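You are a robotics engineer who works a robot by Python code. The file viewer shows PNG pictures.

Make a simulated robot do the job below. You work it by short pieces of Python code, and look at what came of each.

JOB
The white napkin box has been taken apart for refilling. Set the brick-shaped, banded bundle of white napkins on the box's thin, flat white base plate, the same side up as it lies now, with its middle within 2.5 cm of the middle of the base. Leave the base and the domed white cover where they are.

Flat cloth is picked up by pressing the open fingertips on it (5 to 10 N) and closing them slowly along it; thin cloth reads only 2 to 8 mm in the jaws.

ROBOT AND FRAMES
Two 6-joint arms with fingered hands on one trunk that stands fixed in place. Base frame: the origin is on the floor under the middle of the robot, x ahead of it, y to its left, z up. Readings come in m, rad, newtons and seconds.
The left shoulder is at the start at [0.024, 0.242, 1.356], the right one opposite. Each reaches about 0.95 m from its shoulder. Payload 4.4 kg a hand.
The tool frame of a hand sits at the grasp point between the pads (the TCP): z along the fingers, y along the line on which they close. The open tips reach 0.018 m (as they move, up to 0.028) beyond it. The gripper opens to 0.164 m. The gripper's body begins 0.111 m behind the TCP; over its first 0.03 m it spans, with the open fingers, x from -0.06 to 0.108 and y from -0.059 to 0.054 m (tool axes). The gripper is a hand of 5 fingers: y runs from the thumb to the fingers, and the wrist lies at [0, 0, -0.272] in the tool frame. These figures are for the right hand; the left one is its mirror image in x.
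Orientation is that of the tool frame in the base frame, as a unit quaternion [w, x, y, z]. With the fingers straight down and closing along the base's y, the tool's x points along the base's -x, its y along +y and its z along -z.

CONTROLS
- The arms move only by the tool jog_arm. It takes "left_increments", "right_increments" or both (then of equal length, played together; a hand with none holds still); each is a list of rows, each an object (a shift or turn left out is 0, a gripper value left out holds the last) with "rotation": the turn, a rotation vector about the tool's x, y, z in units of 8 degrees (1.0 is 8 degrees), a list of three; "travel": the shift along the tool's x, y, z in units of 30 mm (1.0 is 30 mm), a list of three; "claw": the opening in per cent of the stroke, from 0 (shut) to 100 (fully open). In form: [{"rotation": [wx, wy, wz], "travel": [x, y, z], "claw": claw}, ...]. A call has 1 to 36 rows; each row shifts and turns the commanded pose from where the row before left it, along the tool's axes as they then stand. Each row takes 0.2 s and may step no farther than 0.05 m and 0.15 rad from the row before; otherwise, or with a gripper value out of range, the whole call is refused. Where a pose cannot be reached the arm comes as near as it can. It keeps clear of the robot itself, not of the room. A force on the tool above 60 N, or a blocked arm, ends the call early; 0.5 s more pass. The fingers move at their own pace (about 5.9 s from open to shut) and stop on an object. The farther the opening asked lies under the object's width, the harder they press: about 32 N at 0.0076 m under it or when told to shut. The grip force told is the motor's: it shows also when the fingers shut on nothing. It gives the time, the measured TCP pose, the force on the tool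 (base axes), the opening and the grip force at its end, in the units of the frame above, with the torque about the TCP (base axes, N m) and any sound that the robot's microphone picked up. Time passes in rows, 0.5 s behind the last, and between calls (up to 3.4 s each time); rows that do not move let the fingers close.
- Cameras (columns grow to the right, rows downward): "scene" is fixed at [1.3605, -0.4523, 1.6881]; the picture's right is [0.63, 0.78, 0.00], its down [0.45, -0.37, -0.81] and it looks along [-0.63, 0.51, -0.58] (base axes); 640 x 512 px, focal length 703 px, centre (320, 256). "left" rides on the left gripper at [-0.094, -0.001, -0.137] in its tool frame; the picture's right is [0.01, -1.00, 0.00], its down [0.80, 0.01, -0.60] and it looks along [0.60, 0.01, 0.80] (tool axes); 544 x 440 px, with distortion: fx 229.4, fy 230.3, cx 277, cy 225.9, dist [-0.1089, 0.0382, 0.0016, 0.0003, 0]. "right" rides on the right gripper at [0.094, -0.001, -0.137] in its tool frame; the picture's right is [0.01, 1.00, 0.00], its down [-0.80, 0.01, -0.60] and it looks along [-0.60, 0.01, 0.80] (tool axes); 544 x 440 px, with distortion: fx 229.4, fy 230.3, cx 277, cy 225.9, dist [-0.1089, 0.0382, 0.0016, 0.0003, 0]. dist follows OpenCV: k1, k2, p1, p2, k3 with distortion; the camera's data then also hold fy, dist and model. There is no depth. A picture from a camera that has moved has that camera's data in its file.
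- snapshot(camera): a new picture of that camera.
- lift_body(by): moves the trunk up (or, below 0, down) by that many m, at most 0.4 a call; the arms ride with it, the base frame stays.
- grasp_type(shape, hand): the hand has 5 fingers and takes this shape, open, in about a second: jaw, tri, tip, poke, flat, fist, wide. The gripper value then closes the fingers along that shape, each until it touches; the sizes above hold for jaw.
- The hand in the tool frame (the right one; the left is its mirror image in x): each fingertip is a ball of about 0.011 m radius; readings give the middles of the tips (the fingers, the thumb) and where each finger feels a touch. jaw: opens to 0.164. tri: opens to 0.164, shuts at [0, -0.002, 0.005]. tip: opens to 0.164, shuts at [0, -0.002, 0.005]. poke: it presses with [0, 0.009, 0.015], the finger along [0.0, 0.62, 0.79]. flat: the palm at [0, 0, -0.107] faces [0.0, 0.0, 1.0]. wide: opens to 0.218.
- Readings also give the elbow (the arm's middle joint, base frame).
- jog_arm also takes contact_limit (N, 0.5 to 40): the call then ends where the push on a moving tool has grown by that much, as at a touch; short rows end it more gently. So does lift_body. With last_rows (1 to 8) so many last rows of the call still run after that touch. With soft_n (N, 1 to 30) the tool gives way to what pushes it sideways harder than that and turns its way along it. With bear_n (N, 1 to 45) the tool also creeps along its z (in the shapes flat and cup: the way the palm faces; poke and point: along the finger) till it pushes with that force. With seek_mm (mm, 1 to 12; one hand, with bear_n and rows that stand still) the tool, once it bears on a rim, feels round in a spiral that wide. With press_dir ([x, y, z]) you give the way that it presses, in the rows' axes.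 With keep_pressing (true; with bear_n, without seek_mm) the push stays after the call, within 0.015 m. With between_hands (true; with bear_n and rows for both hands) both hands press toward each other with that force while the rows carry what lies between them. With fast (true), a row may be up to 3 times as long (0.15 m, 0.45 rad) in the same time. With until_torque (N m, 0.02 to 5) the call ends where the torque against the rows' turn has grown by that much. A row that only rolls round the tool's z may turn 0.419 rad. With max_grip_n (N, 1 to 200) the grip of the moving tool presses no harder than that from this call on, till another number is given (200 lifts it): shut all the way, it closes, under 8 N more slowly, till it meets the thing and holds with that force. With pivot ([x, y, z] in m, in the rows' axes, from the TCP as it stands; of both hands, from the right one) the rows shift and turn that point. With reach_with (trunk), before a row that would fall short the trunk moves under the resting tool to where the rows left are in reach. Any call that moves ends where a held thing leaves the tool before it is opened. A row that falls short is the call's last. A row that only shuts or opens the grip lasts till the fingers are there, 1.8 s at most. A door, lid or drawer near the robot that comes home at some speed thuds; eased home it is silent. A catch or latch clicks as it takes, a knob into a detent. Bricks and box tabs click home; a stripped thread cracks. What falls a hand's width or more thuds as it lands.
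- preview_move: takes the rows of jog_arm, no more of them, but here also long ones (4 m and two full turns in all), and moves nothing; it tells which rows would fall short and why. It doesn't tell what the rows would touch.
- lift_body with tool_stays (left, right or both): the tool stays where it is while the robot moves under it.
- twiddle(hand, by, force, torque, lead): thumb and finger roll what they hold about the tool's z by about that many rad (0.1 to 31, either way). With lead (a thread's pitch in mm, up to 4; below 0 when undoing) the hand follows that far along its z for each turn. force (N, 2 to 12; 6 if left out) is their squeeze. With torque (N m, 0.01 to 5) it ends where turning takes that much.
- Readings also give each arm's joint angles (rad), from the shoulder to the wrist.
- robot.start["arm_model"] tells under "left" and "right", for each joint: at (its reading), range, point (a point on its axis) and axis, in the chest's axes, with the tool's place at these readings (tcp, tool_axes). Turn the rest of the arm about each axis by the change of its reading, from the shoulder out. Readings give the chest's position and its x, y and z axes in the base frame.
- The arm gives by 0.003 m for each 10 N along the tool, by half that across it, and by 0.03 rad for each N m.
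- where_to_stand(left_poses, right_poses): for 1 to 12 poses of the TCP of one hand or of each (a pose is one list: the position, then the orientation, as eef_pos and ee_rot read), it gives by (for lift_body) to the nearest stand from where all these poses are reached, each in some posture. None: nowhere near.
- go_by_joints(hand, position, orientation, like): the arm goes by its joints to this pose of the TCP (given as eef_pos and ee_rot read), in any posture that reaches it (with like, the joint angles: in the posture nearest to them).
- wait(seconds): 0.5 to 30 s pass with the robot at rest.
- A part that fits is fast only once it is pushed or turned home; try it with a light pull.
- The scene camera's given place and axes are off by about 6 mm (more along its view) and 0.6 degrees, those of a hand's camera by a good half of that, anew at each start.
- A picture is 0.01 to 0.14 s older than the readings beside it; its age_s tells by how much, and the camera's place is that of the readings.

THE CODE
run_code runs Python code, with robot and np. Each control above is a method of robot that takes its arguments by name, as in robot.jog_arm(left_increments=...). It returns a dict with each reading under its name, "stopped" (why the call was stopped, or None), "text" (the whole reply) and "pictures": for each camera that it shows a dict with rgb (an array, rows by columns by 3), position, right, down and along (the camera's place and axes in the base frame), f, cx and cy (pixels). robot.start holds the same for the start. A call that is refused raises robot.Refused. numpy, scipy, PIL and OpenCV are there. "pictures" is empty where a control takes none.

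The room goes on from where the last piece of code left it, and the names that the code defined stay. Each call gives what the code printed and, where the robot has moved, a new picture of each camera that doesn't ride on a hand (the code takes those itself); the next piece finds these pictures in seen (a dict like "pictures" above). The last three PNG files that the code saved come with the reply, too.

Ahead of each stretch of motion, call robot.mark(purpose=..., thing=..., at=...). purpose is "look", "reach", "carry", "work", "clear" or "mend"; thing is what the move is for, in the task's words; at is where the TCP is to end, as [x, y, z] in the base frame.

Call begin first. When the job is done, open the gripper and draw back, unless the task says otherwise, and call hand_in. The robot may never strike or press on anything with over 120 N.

Request:
begin()

```text
The code runs in /workdir/runs/start0.
time_s: 0.0
left_eef_pos: [0.4125, 0.5046, 0.9594]
left_ee_rot: [-0.001, 0.0, 1.0, -0.001]
left_wrist_force: [0.0, -0.7, 0.4]
left_moment: [0.03, 0.02, 0.02]
left_grip_width: 0.1639
left_grasp_force: 0.0
left_shape: jaw
left_fingertips: [[-0.0432, 0.0927, 0.0062], [-0.0139, 0.0925, 0.0056], [0.0137, 0.0933, 0.0063], [0.0432, 0.094, 0.0068], [0.0003, -0.0972, 0.0028]]
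left_joint angles: [0.12, 1.038, 0.0, 1.78, 1.068, -1.782, 1.791]
left_elbow: [0.0869, 0.5464, 1.1778]
right_eef_pos: [0.6618, -0.2419, 0.9593]
right_ee_rot: [0.0, 0.0, 1.0, -0.001]
right_wrist_force: [-0.2, -0.2, 0.4]
right_moment: [0.01, -0.01, 0.01]
right_grip_width: 0.1639
right_grasp_force: 0.1
right_shape: jaw
right_fingertips: [[0.0429, 0.0932, 0.0076], [0.0141, 0.092, 0.0076], [-0.014, 0.0924, 0.0065], [-0.0429, 0.0929, 0.0069], [-0.0006, -0.0956, 0.0039]]
right_joint angles: [0.911, 0.241, 0.0, 0.977, 0.274, -1.854, -1.442]
right_elbow: [0.3375, -0.2765, 1.1734]
trunk travel left (down, up): [-0.607, 0.134]
chest position: [0.0084, 0.003, 1.3544]
chest axes: [[0.9999, 0.0, -0.0102], [0.0, 1.0, -0.0023], [0.0102, 0.0023, 0.9999]]
at 0 s; pictures: scene
```

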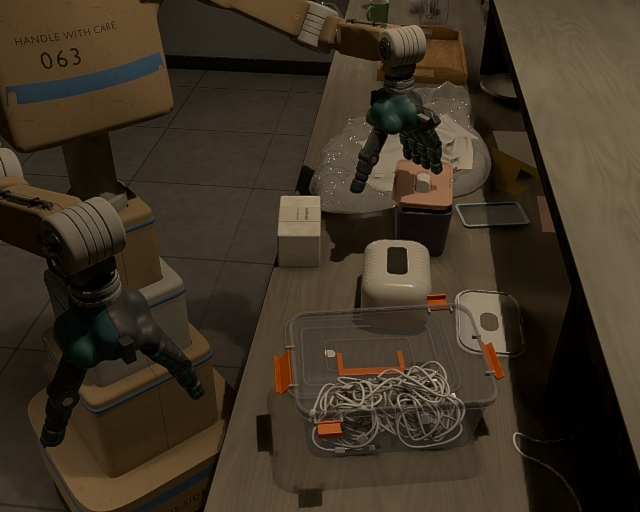

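```python
from PIL import Image
import cv2
print(robot.start.keys())
print(robot.start['arm_model'])
P={}
for c in ['scene','left','right']:
    r=robot.snapshot(camera=c)
    p=r['pictures'][c]; P[c]=p
    print(c,{k:v for k,v in p.items() if k!='rgb'})
im=Image.fromarray(P['scene']['rgb']).resize((1600,1280),Image.LANCZOS)
a=np.array(im).astype(float); a=255*(a/255)**0.7
Image.fromarray(a.astype(np.uint8)).save('s.png')
for c in ['left','right']:
    Image.fromarray(P[c]['rgb']).resize((1088,880),Image.LANCZOS).save(c+'.png')
```

```text
dict_keys(['stopped', 'text', 'time_s', 'left_eef_pos', 'left_ee_rot', 'left_wrist_force', 'left_moment', 'left_grip_width', 'left_grasp_force', 'left_shape', 'left_fingertips', 'left_joint angles', 'left_elbow', 'right_eef_pos', 'right_ee_rot', 'right_wrist_force', 'right_moment', 'right_grip_width', 'right_grasp_force', 'right_shape', 'right_fingertips', 'right_joint angles', 'right_elbow', 'trunk travel left (down, up)', 'chest position', 'chest axes', 'pictures', 'arm_model'])
{'left': {'at': [0.12008, 1.03812, 0.0, 1.78058, 1.06849, -1.78163, 1.79018], 'range': [[-1.15192, 2.96706], [-0.40143, 2.56563], [0.0, 0.0], [0.03491, 2.51327], [-2.86234, 2.86234], [-2.00713, 2.00713], [-3.00197, 3.00197]], 'point': [[0.0115, 0.1673, 0.0015], [0.014, 0.2392, 0.0018], [0.0237, 0.3305, -0.0512], [0.077, 0.5426, -0.1713], [0.1855, 0.5459, -0.1624], [0.3967, 0.4984, -0.1131], [0.3974, 0.4985, -0.1681]], 'axis': [[0.0019, -0.9547, -0.2977], [0.9921, -0.0357, 0.1206], [0.0, 0.0, 0.0], [0.086, -0.5073, -0.8575], [-0.9512, 0.2142, -0.2221], [-0.2183, -0.9759, -0.0059], [-0.0141, -0.0029, 0.9999]], 'slides': [False, False, False, False, False, False, False], 'tcp': [0.4005, 0.4992, -0.3851], 'tool_axes': [[-0.9999, 0.0007, -0.0141], [0.0007, 1.0, 0.0029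], [0.0141, 0.0029, -0.9999]]}, 'right': {'at': [0.91036, 0.24086, 0.0, 0.97686, 0.27471, -1.85406, -1.44182], 'range': [[-1.15192, 2.96706], [-0.40143, 2.56563], [0.0, 0.0], [0.03491, 2.51327], [-2.86234, 2.86234], [-2.00713, 2.00713], [-3.00197, 3.00197]], 'point': [[0.0115, -0.1736, 0.0007], [0.0282, -0.2431, 0.0085], [0.1122, -0.2562, -0.0549], [0.3271, -0.2795, -0.1795], [0.4358, -0.2738, -0.1771], [0.6462, -0.2465, -0.1118], [0.647, -0.2463, -0.1668]], 'axis': [[-0.0018, -0.956, 0.2933], [-0.6087, -0.2316, -0.7589], [0.0, 0.0, 0.0], [0.0451, -0.965, 0.2584], [0.9478, 0.1231, 0.2943], [0.1291, -0.9916, -0.0008], [0.0151, 0.0028, -0.9999]], 'slides': [False, False, False, False, False, False, False], 'tcp': [0.6503, -0.2457, -0.3837], 'tool_axes': [[-0.9999, -0.0004, -0.0151], [-0.0005, 1.0, 0.0028], [0.0151, 0.0028, -0.9999]]}}
scene {'position': array([ 1.3605, -0.4523,  1.6881]), 'right': array([0.6294, 0.777 , 0.    ]), 'down': array([ 0.4518, -0.366 , -0.8136]), 'along': array([-0.6322,  0.5121, -0.5815]), 'f': 703.4, 'cx': 320.0, 'cy': 256.0, 'age_s': 0.054}
left {'position': array([0.5091, 0.5042, 1.097 ]), 'right': array([-0.0124, -0.9999,  0.0017]), 'down': array([-0.7987,  0.011 ,  0.6017]), 'along': array([-0.6017,  0.006 , -0.7988]), 'f': 229.4, 'cx': 277.0, 'cy': 225.9, 'fy': 230.3, 'dist': array([-0.1089,  0.0382,  0.0016,  0.0003,  0.    ]), 'model': 'radial', 'age_s': 0.049}
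right {'position': array([ 0.5675, -0.2415,  1.0978]), 'right': array([-0.0134,  0.9999, -0.0024]), 'down': array([0.802 , 0.0121, 0.5972]), 'along': array([ 0.5972,  0.0061, -0.8021]), 'f': 229.4, 'cx': 277.0, 'cy': 225.9, 'fy': 230.3, 'dist': array([-0.1089,  0.0382,  0.0016,  0.0003,  0.    ]), 'model': 'radial', 'age_s': 0.054}
at 0 s; pictures: s.png, left.png, right.png
```

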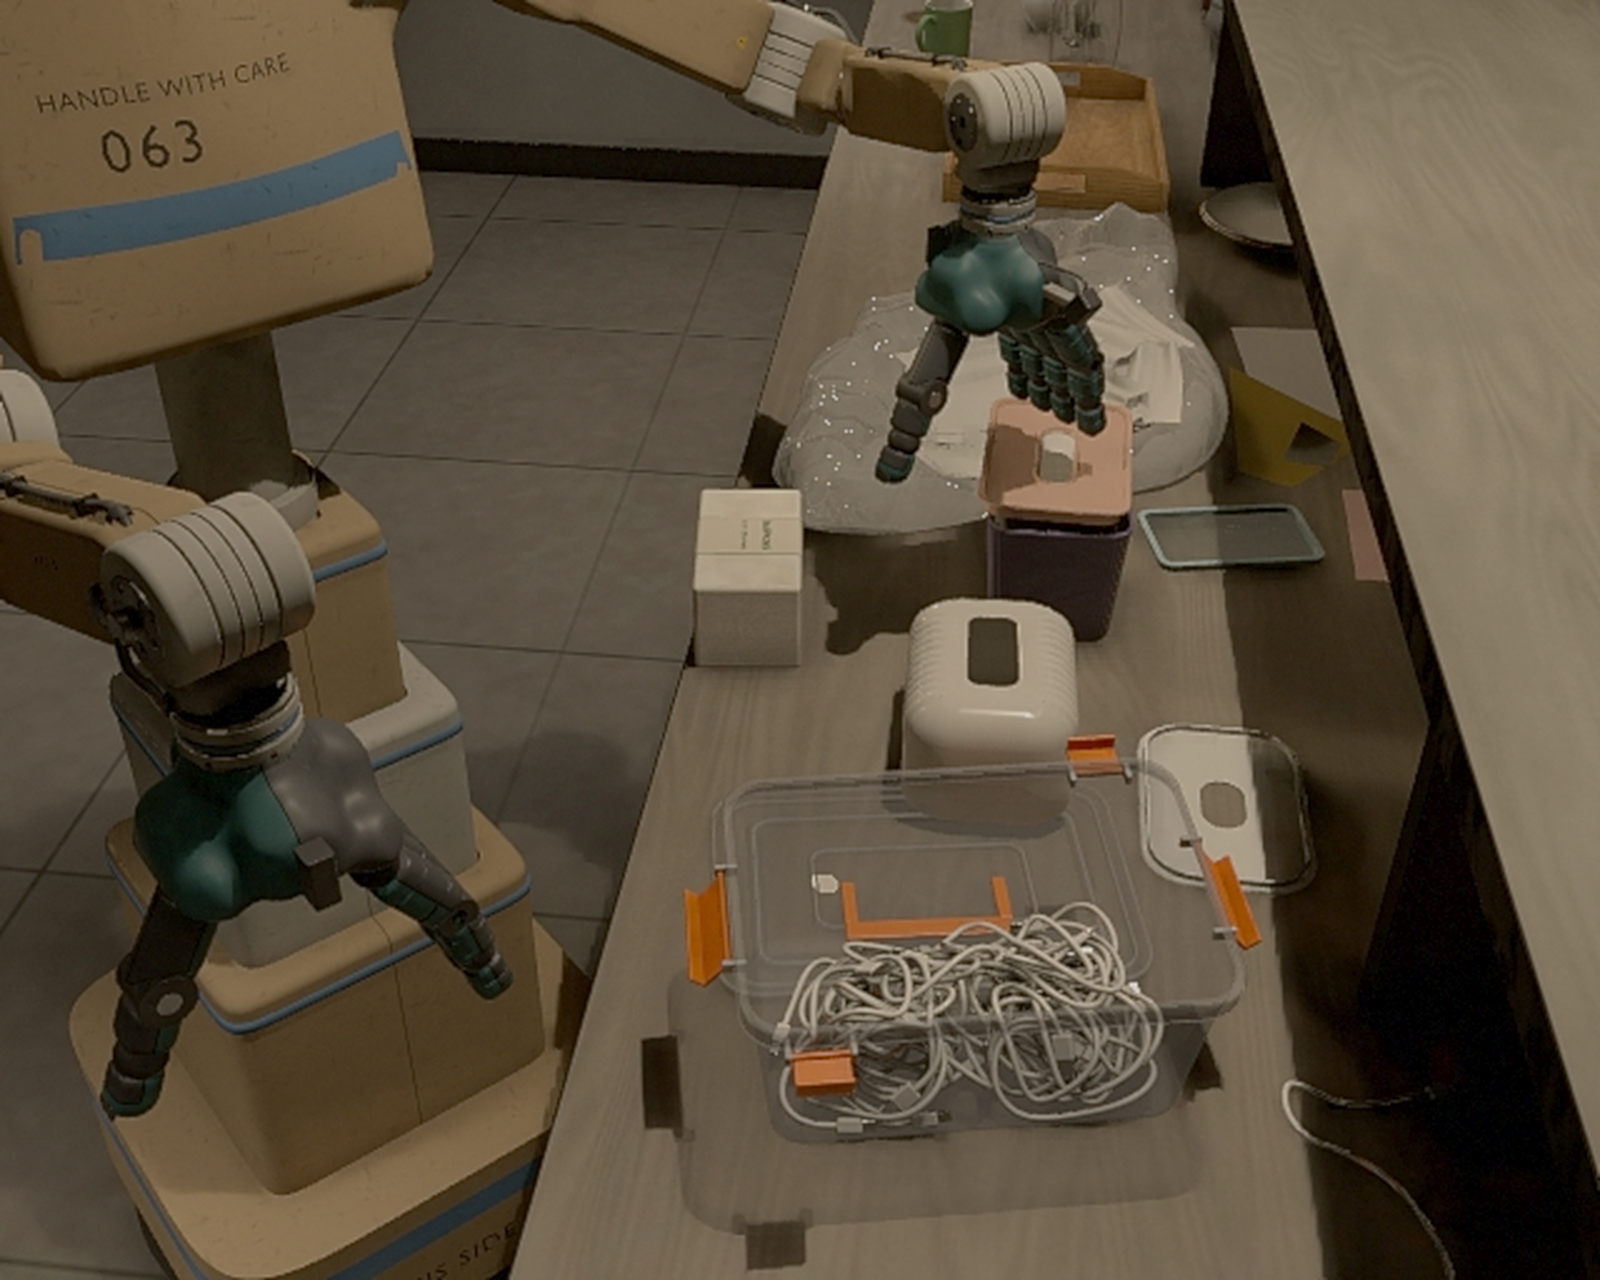

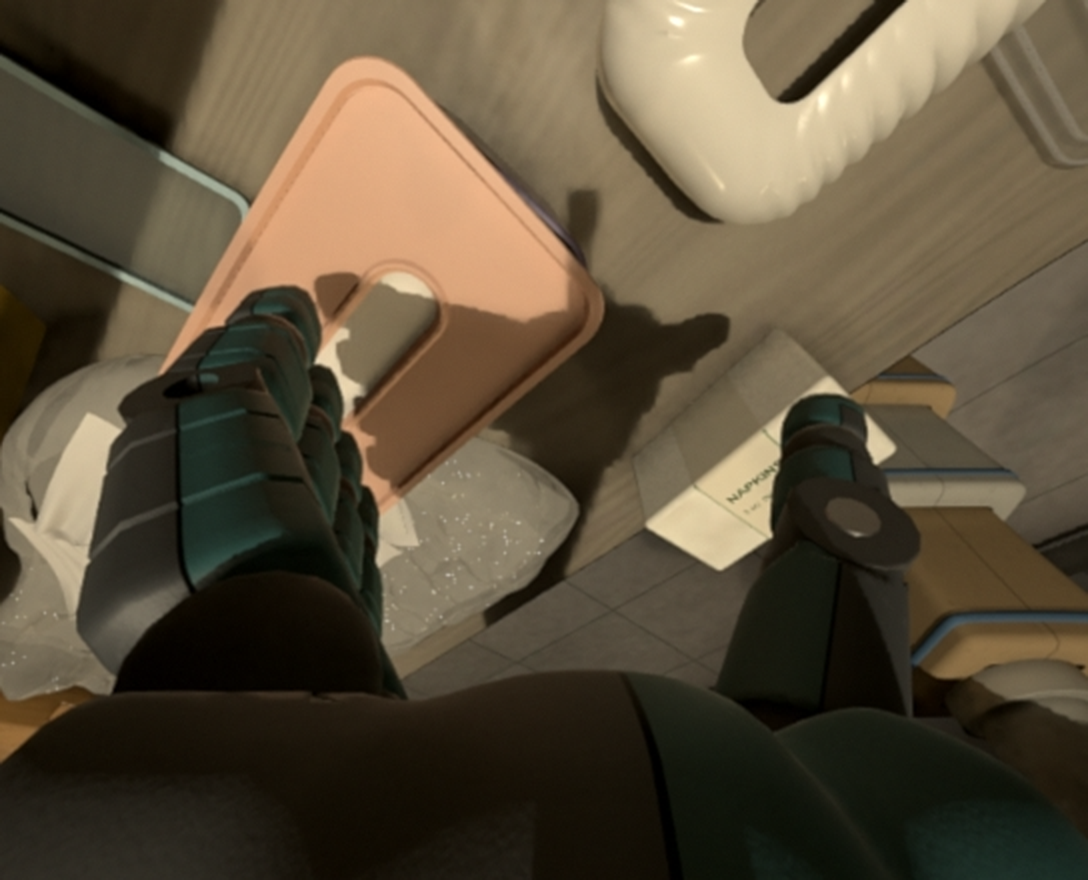

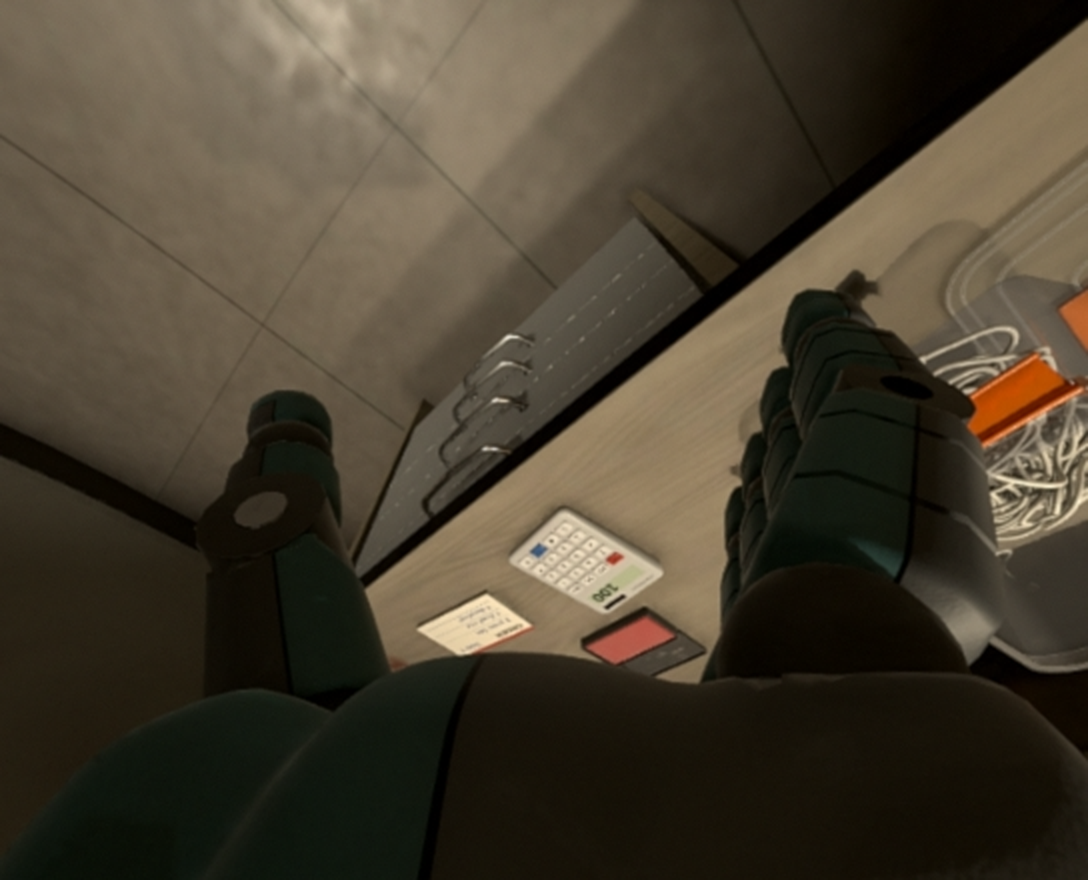

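```python
def crop(p,box,s,name,g=0.7,grid=10):
    from PIL import ImageDraw
    x0,y0,x1,y1=box
    im=Image.fromarray(p['rgb'] if isinstance(p,dict) else p).crop(box).resize(((x1-x0)*s,(y1-y0)*s),Image.BICUBIC)
    a=np.array(im).astype(float); a=255*(a/a.max())**g
    im=Image.fromarray(a.astype(np.uint8)); d=ImageDraw.Draw(im)
    for x in range((x0//grid+1)*grid,x1,grid):
        X=(x-x0+0.5)*s; d.line([X,0,X,8],fill=(255,255,0)); d.text((X+2,8),str(x),fill=(255,255,0))
    for y in range((y0//grid+1)*grid,y1,grid):
        Y=(y-y0+0.5)*s; d.line([0,Y,8,Y],fill=(255,255,0)); d.text((10,Y-4),str(y),fill=(255,255,0))
    im.save(name); return im
ims=[robot.snapshot(camera='scene')['pictures']['scene']['rgb'].astype(float) for _ in range(8)]
S=dict(P['scene']); S['rgb']=np.mean(ims,0).round().astype(np.uint8)
crop(S,(260,180,340,280),12,'a.png')
crop(S,(430,270,550,380),10,'b.png')
crop(P['left'],(300,150,470,300),7,'c.png')
```

```text
at 0 s; pictures: a.png, b.png, c.png
```

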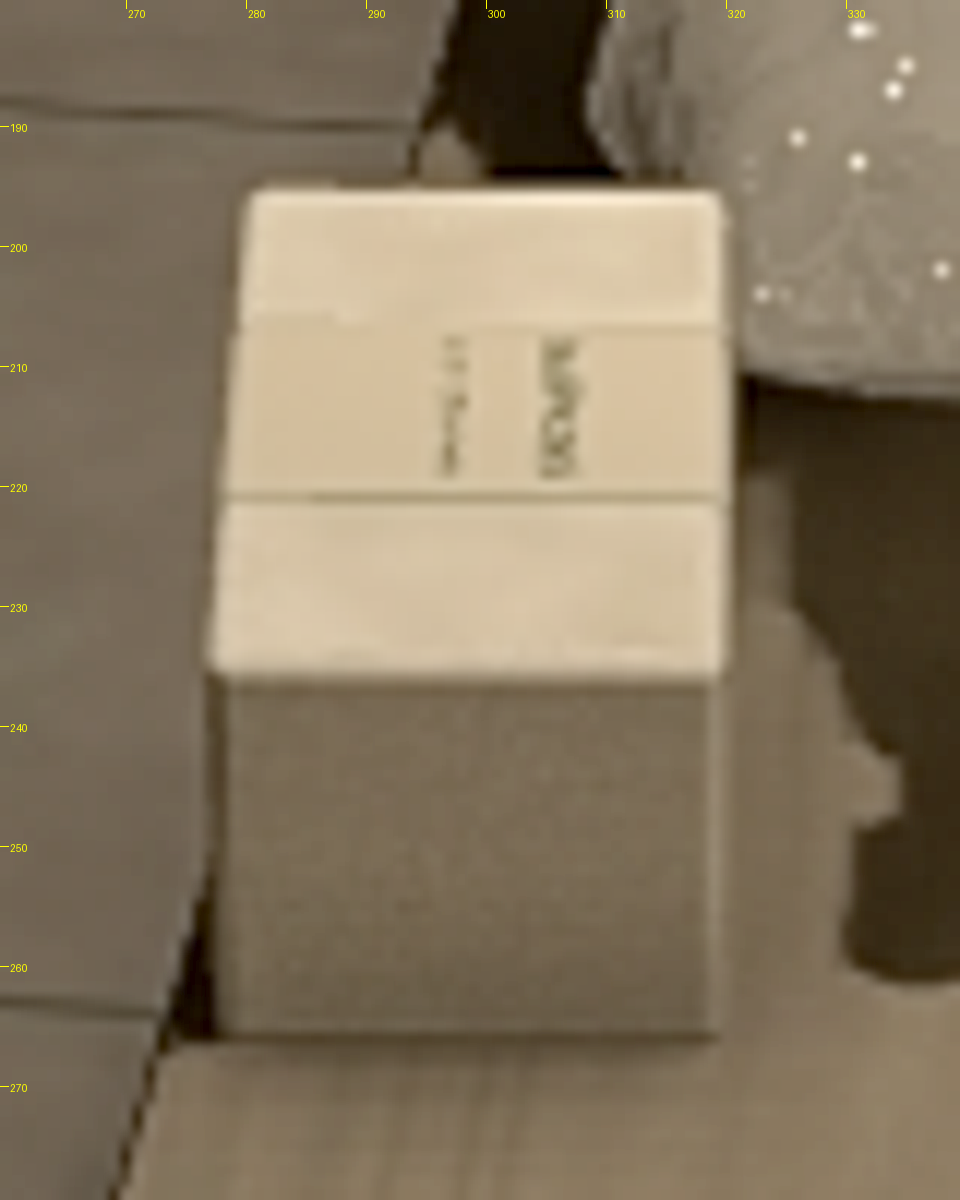

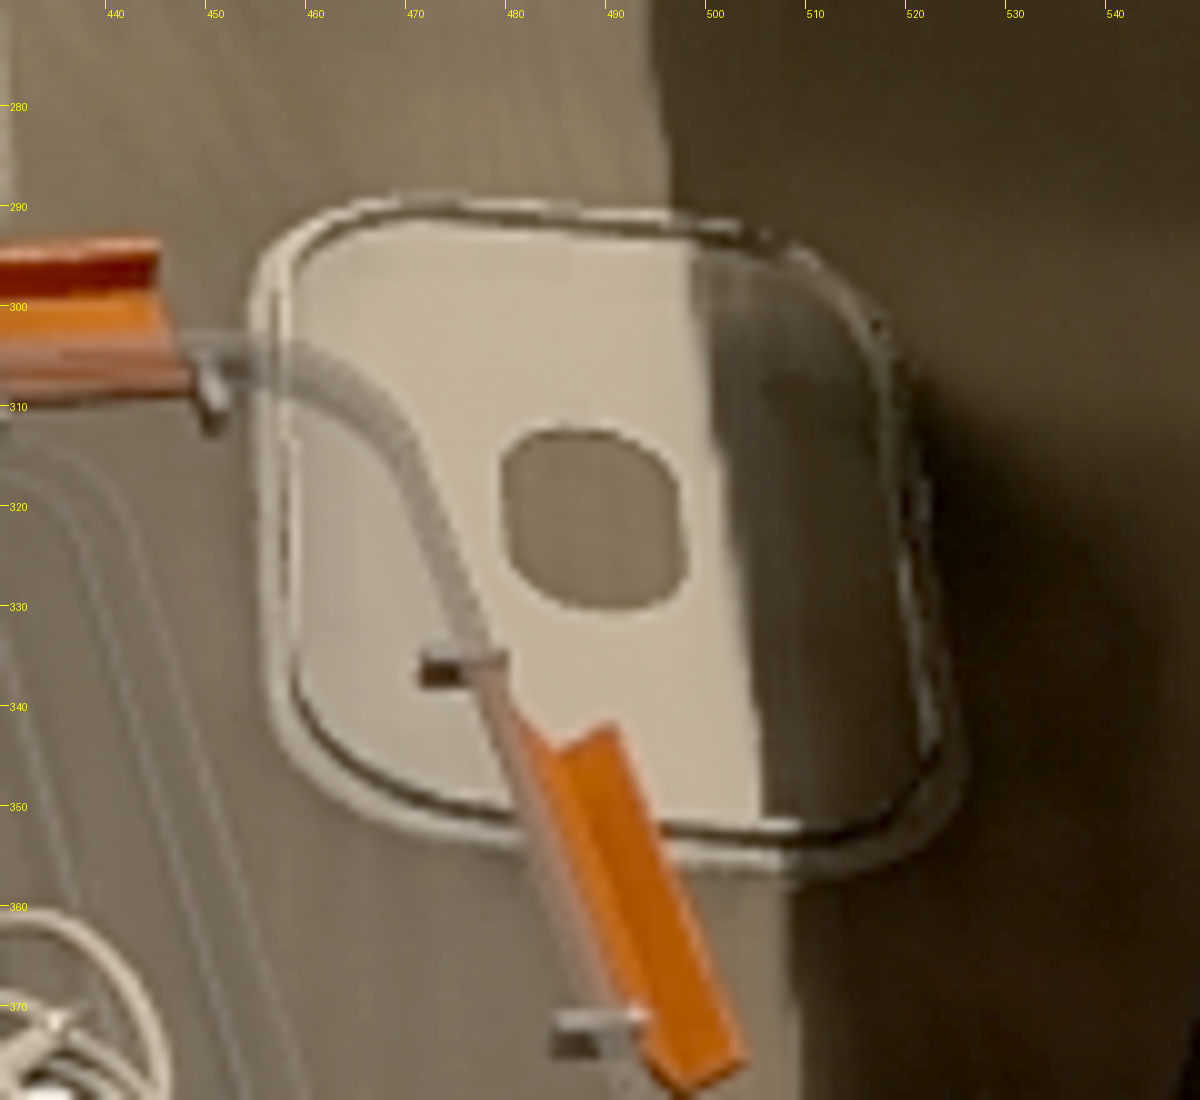

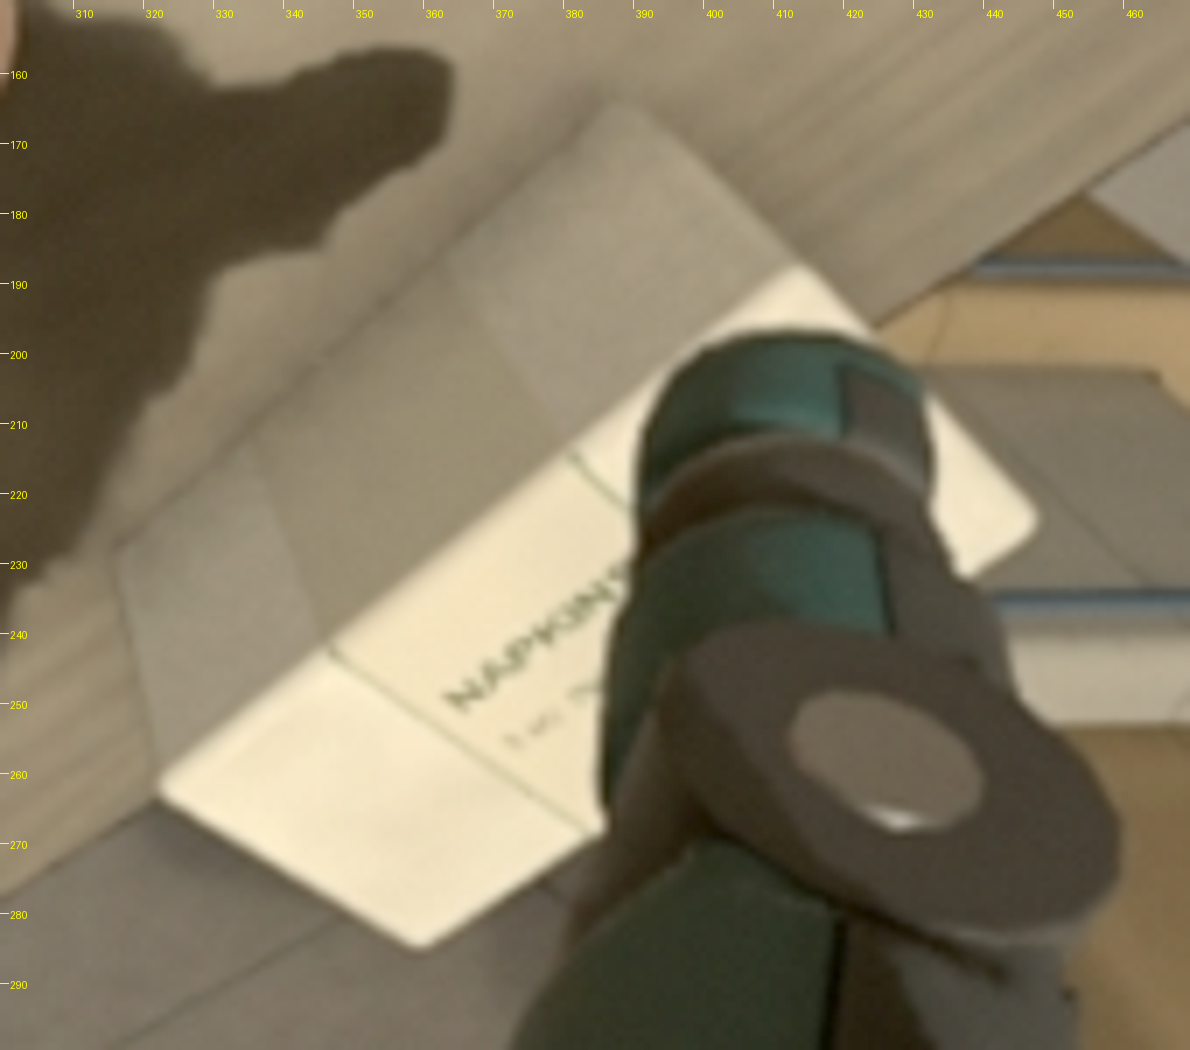

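```python
def ray(p,u,v):
    if 'dist' in p:
        K=np.array([[p['f'],0,p['cx']],[0,p['fy'],p['cy']],[0,0,1]])
        xy=cv2.undistortPointsIter(np.array([[[u,v]]],float),K,np.array(p['dist']),None,None,(3,100,1e-9))[0,0]
    else: xy=[(u-p['cx'])/p['f'],(v-p['cy'])/p['f']]
    d=np.array(p['right'])*xy[0]+np.array(p['down'])*xy[1]+np.array(p['along'])
    return np.array(p['position']),d/np.linalg.norm(d)
def proj(p,X):
    X=np.atleast_2d(X)-p['position']
    c=np.stack([X@p['right'],X@p['down'],X@p['along']],1)
    if 'dist' in p:
        K=np.array([[p['f'],0,p['cx']],[0,p['fy'],p['cy']],[0,0,1]])
        return cv2.projectPoints(c,np.zeros(3),np.zeros(3),K,np.array(p['dist']))[0][:,0]
    return c[:,:2]/c[:,2:]*p['f']+[p['cx'],p['cy']]
def tri(*rs):
    A=np.zeros((3,3));b=np.zeros(3)
    for o,d in rs:
        M=np.eye(3)-np.outer(d,d);A+=M;b+=M@o
    X=np.linalg.solve(A,b)
    return X,[np.linalg.norm(np.cross(X-o,d)) for o,d in rs]
def onz(p,u,v,z):
    o,d=ray(p,u,v);return o+d*(z-o[2])/d[2]
np.set_printoptions(precision=4,suppress=True)
L0=P['left']
pairs={'FR':((320,195.3),(322,262)),'NR':((320.2,236),(413.5,187)),'NL':((276.6,235.7),(448.5,223.5)),'FL':((280,195),(359.5,285.5)),'bNR':((319.5,265.7),(387,163))}
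for k,(a,b) in pairs.items(): print(k,*tri(ray(S,*a),ray(L0,*b)))
from scipy.spatial.transform import Rotation as Rot
def Rq(q): return Rot.from_quat([q[1],q[2],q[3],q[0]])
for h in ['left','right']:
    T=np.array(robot.start[h+'_eef_pos'])+Rq(robot.start[h+'_ee_rot']).apply(robot.start[h+'_fingertips'])
    print(h,T,proj(S,T),proj(P[h],T))
crop(S,(340,100,470,270),8,'a.png')
crop(S,(20,320,230,460),6,'b.png')
crop(S,(380,0,640,512),3,'c.png',g=0.45,grid=20)
```

```text
FR [0.2581 0.4389 0.8515] [np.float64(0.0025841506472203297), np.float64(0.00258415064722033)]
NR [0.3833 0.3365 0.8466] [np.float64(0.003733938362419991), np.float64(0.003733938362420084)]
NL [0.3259 0.2639 0.8476] [np.float64(0.0027344294455869983), np.float64(0.0027344294455871002)]
FL [0.1986 0.3677 0.8512] [np.float64(0.0021060924128046363), np.float64(0.002106092412804324)]
bNR [0.3807 0.337  0.7646] [np.float64(0.0028891006665718415), np.float64(0.0028891006665718076)]
left [[0.4557 0.5973 0.9529]
 [0.4264 0.5971 0.9536]
 [0.3988 0.5979 0.9529]
 [0.3693 0.5986 0.9525]
 [0.4122 0.4074 0.9568]] [[432.5977 166.8484]
 [422.8805 161.6853]
 [414.1986 157.3075]
 [405.0979 152.6605]
 [354.1464 184.8915]] [[139.6146 162.0507]
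 [153.0028 200.0526]
 [163.3849 229.0237]
 [172.9937 254.9472]
 [404.9382 215.4776]]
right [[ 0.6189 -0.1487  0.9515]
 [ 0.6477 -0.1499  0.9515]
 [ 0.6758 -0.1495  0.9526]
 [ 0.7047 -0.149   0.9522]
 [ 0.6624 -0.3375  0.9556]] [[165.7203 358.3194]
 [174.6102 369.3331]
 [184.4708 379.4354]
 [195.1515 390.9405]
 [ 54.0138 437.1927]] [[413.459  159.3769]
 [398.8552 196.4904]
 [388.9395 227.5566]
 [379.4807 253.3528]
 [150.5441 212.9485]]
at 0 s; pictures: a.png, b.png, c.png
```

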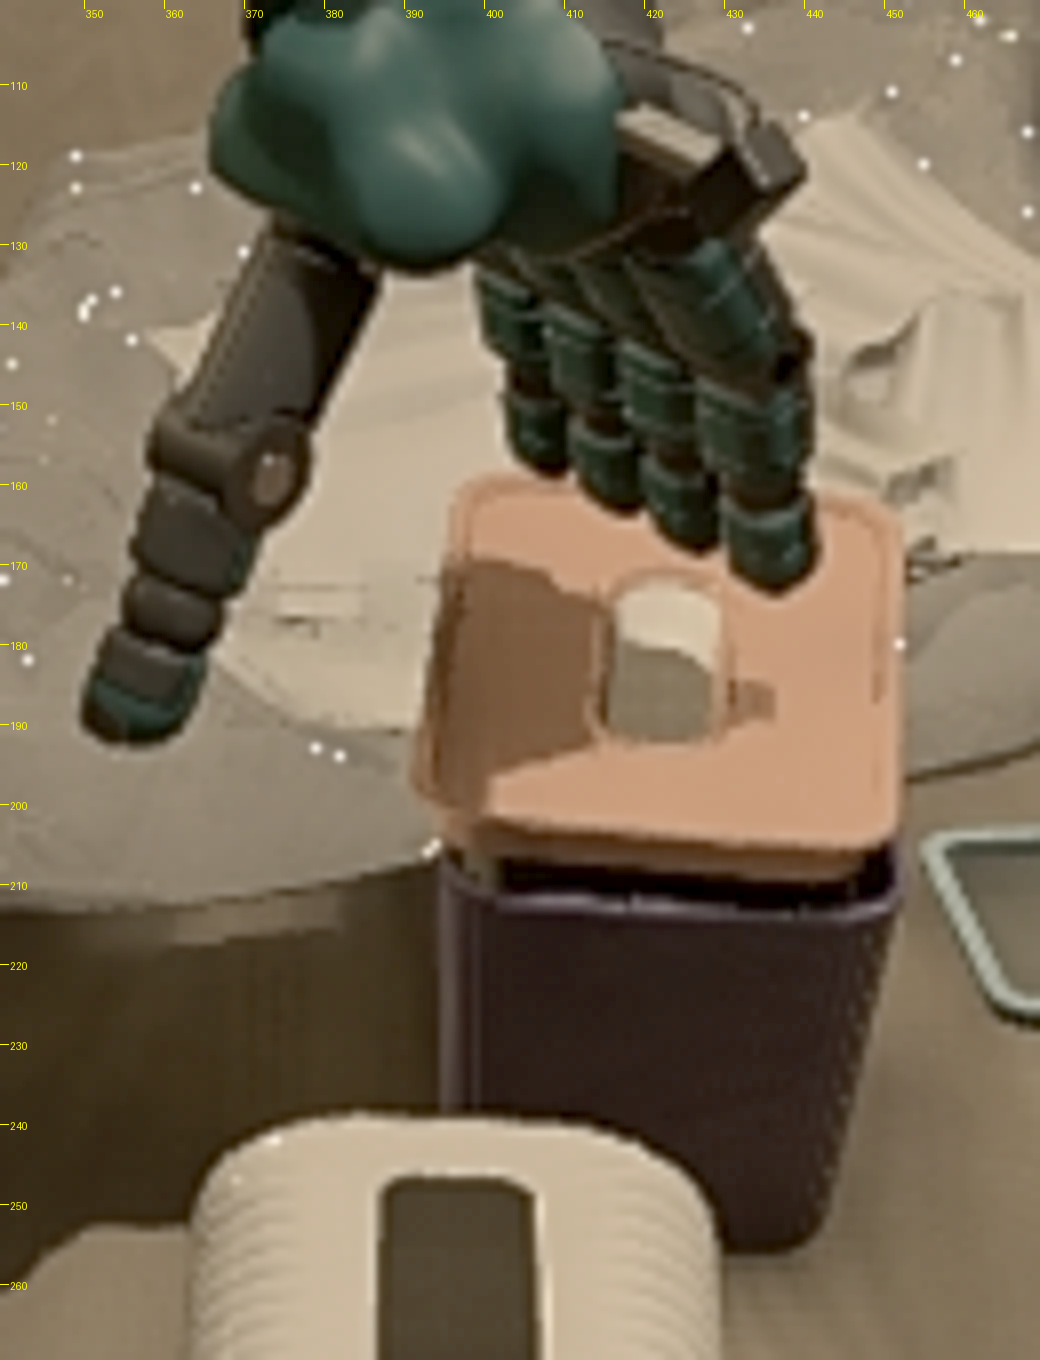

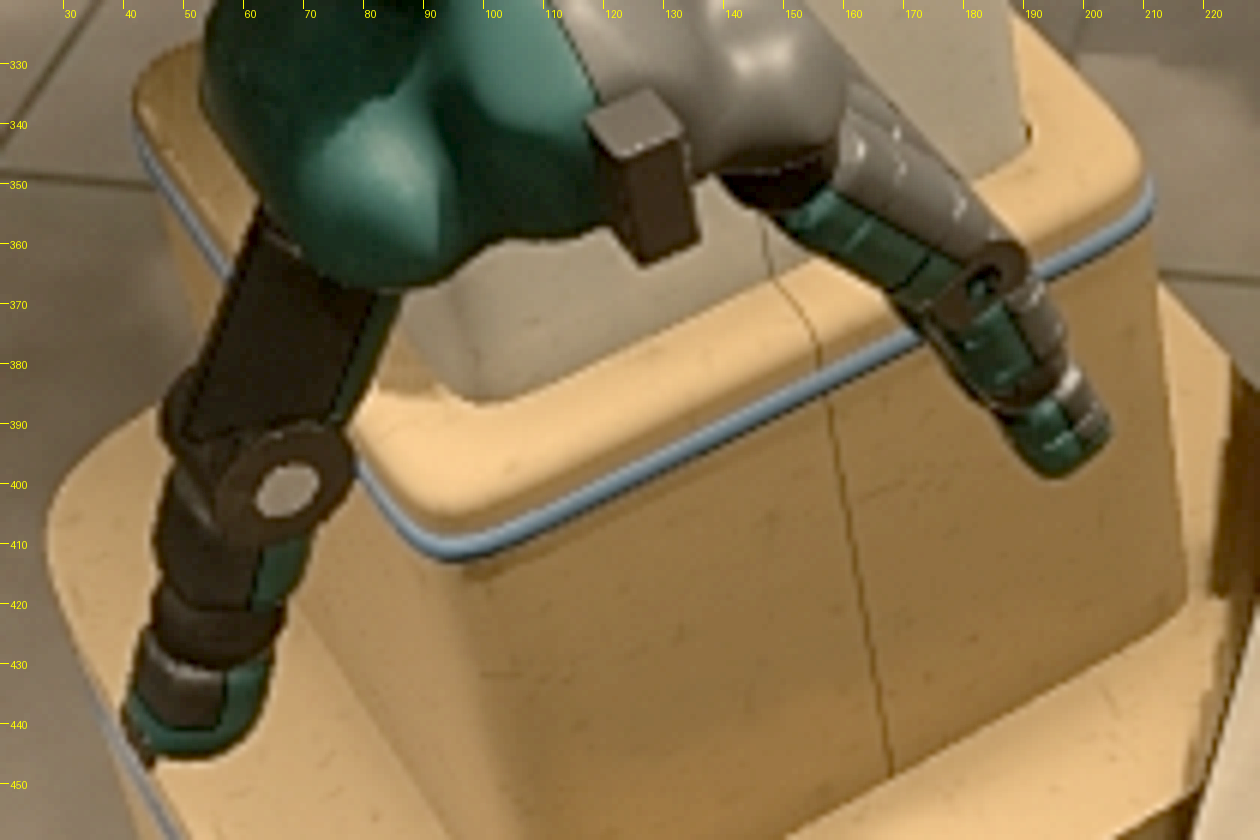

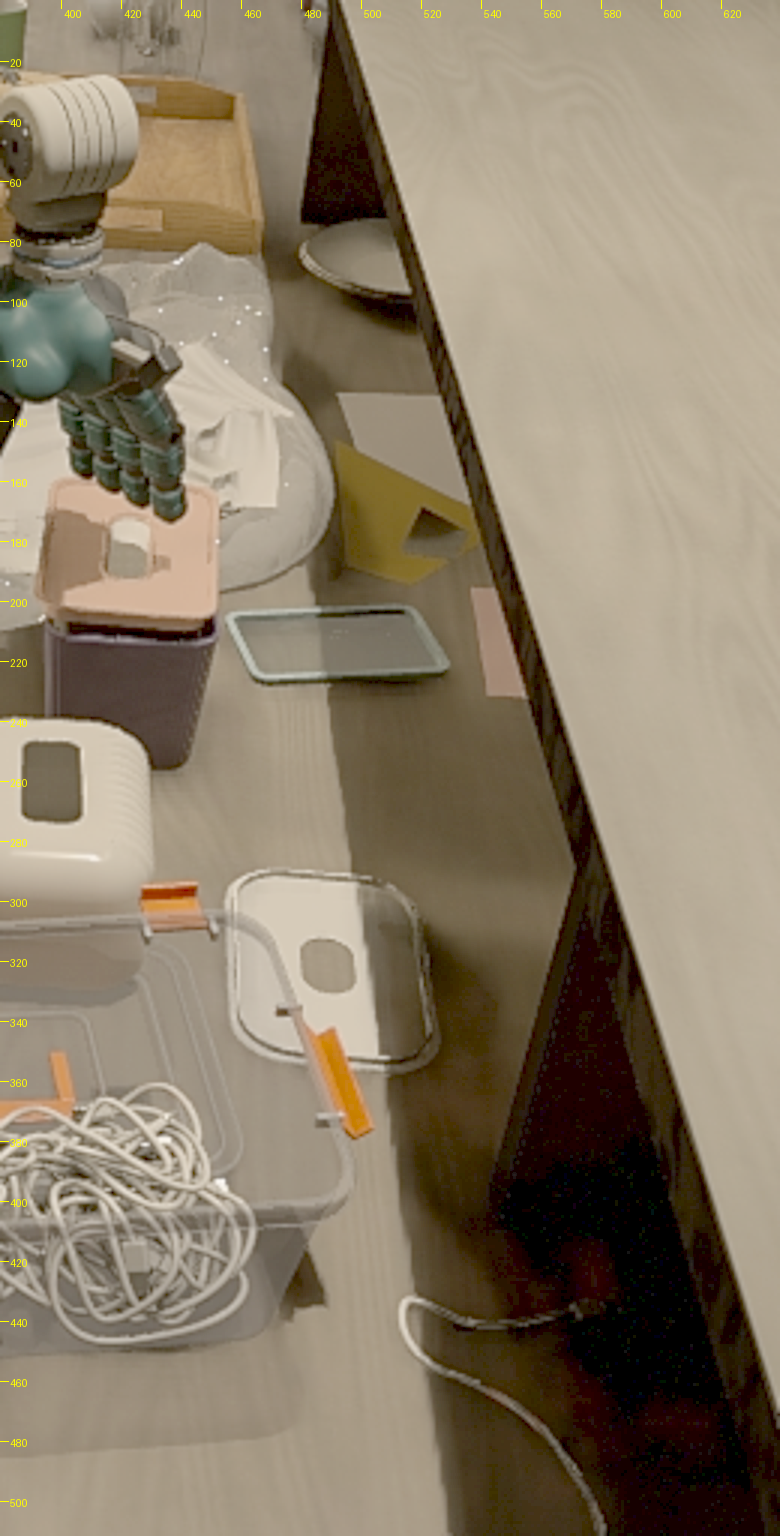

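```python
zt=0.762
for n,uv in {'base c':(488.7,321.3),'b1':(458,293),'b2':(515,294),'b3':(525,356),'b4':(458,352),'sup1':(542,402),'sup2':(480,74),'edge1':(269,279),'edge2':(204,511),'edge3':(329,73),'shadow1':(495,275),'shadow2':(530,511)}.items():
    print(n,onz(S,*uv,zt))
for z in [0.95,1.0,1.05,1.1,1.15]:
    print(z,onz(S,493,0,z),onz(S,639,470,z),'|',onz(S,572,290,z),onz(S,489,2,z))
crop(S,(520,250,640,450),6,'a.png',g=0.4)
crop(S,(450,0,540,110),9,'b.png',g=0.4)
crop(S,(260,220,530,470),5,'c.png',g=0.7)
```

```text
base c [0.7413 0.4843 0.762 ]
b1 [0.6411 0.5049 0.762 ]
b2 [0.7189 0.5956 0.762 ]
b3 [0.8497 0.4597 0.762 ]
b4 [0.7627 0.3696 0.762 ]
sup1 [0.9412 0.3886 0.762 ]
sup2 [-0.1521  1.5037  0.762 ]
edge1 [0.3507 0.2236 0.762 ]
edge2 [ 0.7559 -0.1868  0.762 ]
edge3 [-0.4968  1.0934  0.762 ]
shadow1 [0.6494 0.6151 0.762 ]
shadow2 [1.0641 0.1937 0.762 ]
0.95 [-0.2994  1.7109  0.95  ] [1.1742 0.2182 0.95  ] | [0.9029 0.4665 0.95  ] [-0.292   1.6795  0.95  ]
1.0 [-0.187   1.5643  1.    ] [1.1868 0.1728 1.    ] | [0.9339 0.4042 1.    ] [-0.18    1.5351  1.    ]
1.05 [-0.0745  1.4178  1.05  ] [1.1994 0.1274 1.05  ] | [0.9649 0.342  1.05  ] [-0.0681  1.3906  1.05  ]
1.1 [0.0379 1.2713 1.1   ] [1.212 0.082 1.1  ] | [0.9959 0.2797 1.1   ] [0.0438 1.2462 1.1   ]
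1.15 [0.1503 1.1247 1.15  ] [1.2246 0.0365 1.15  ] | [1.0269 0.2175 1.15  ] [0.1558 1.1018 1.15  ]
at 0 s; pictures: a.png, b.png, c.png
```

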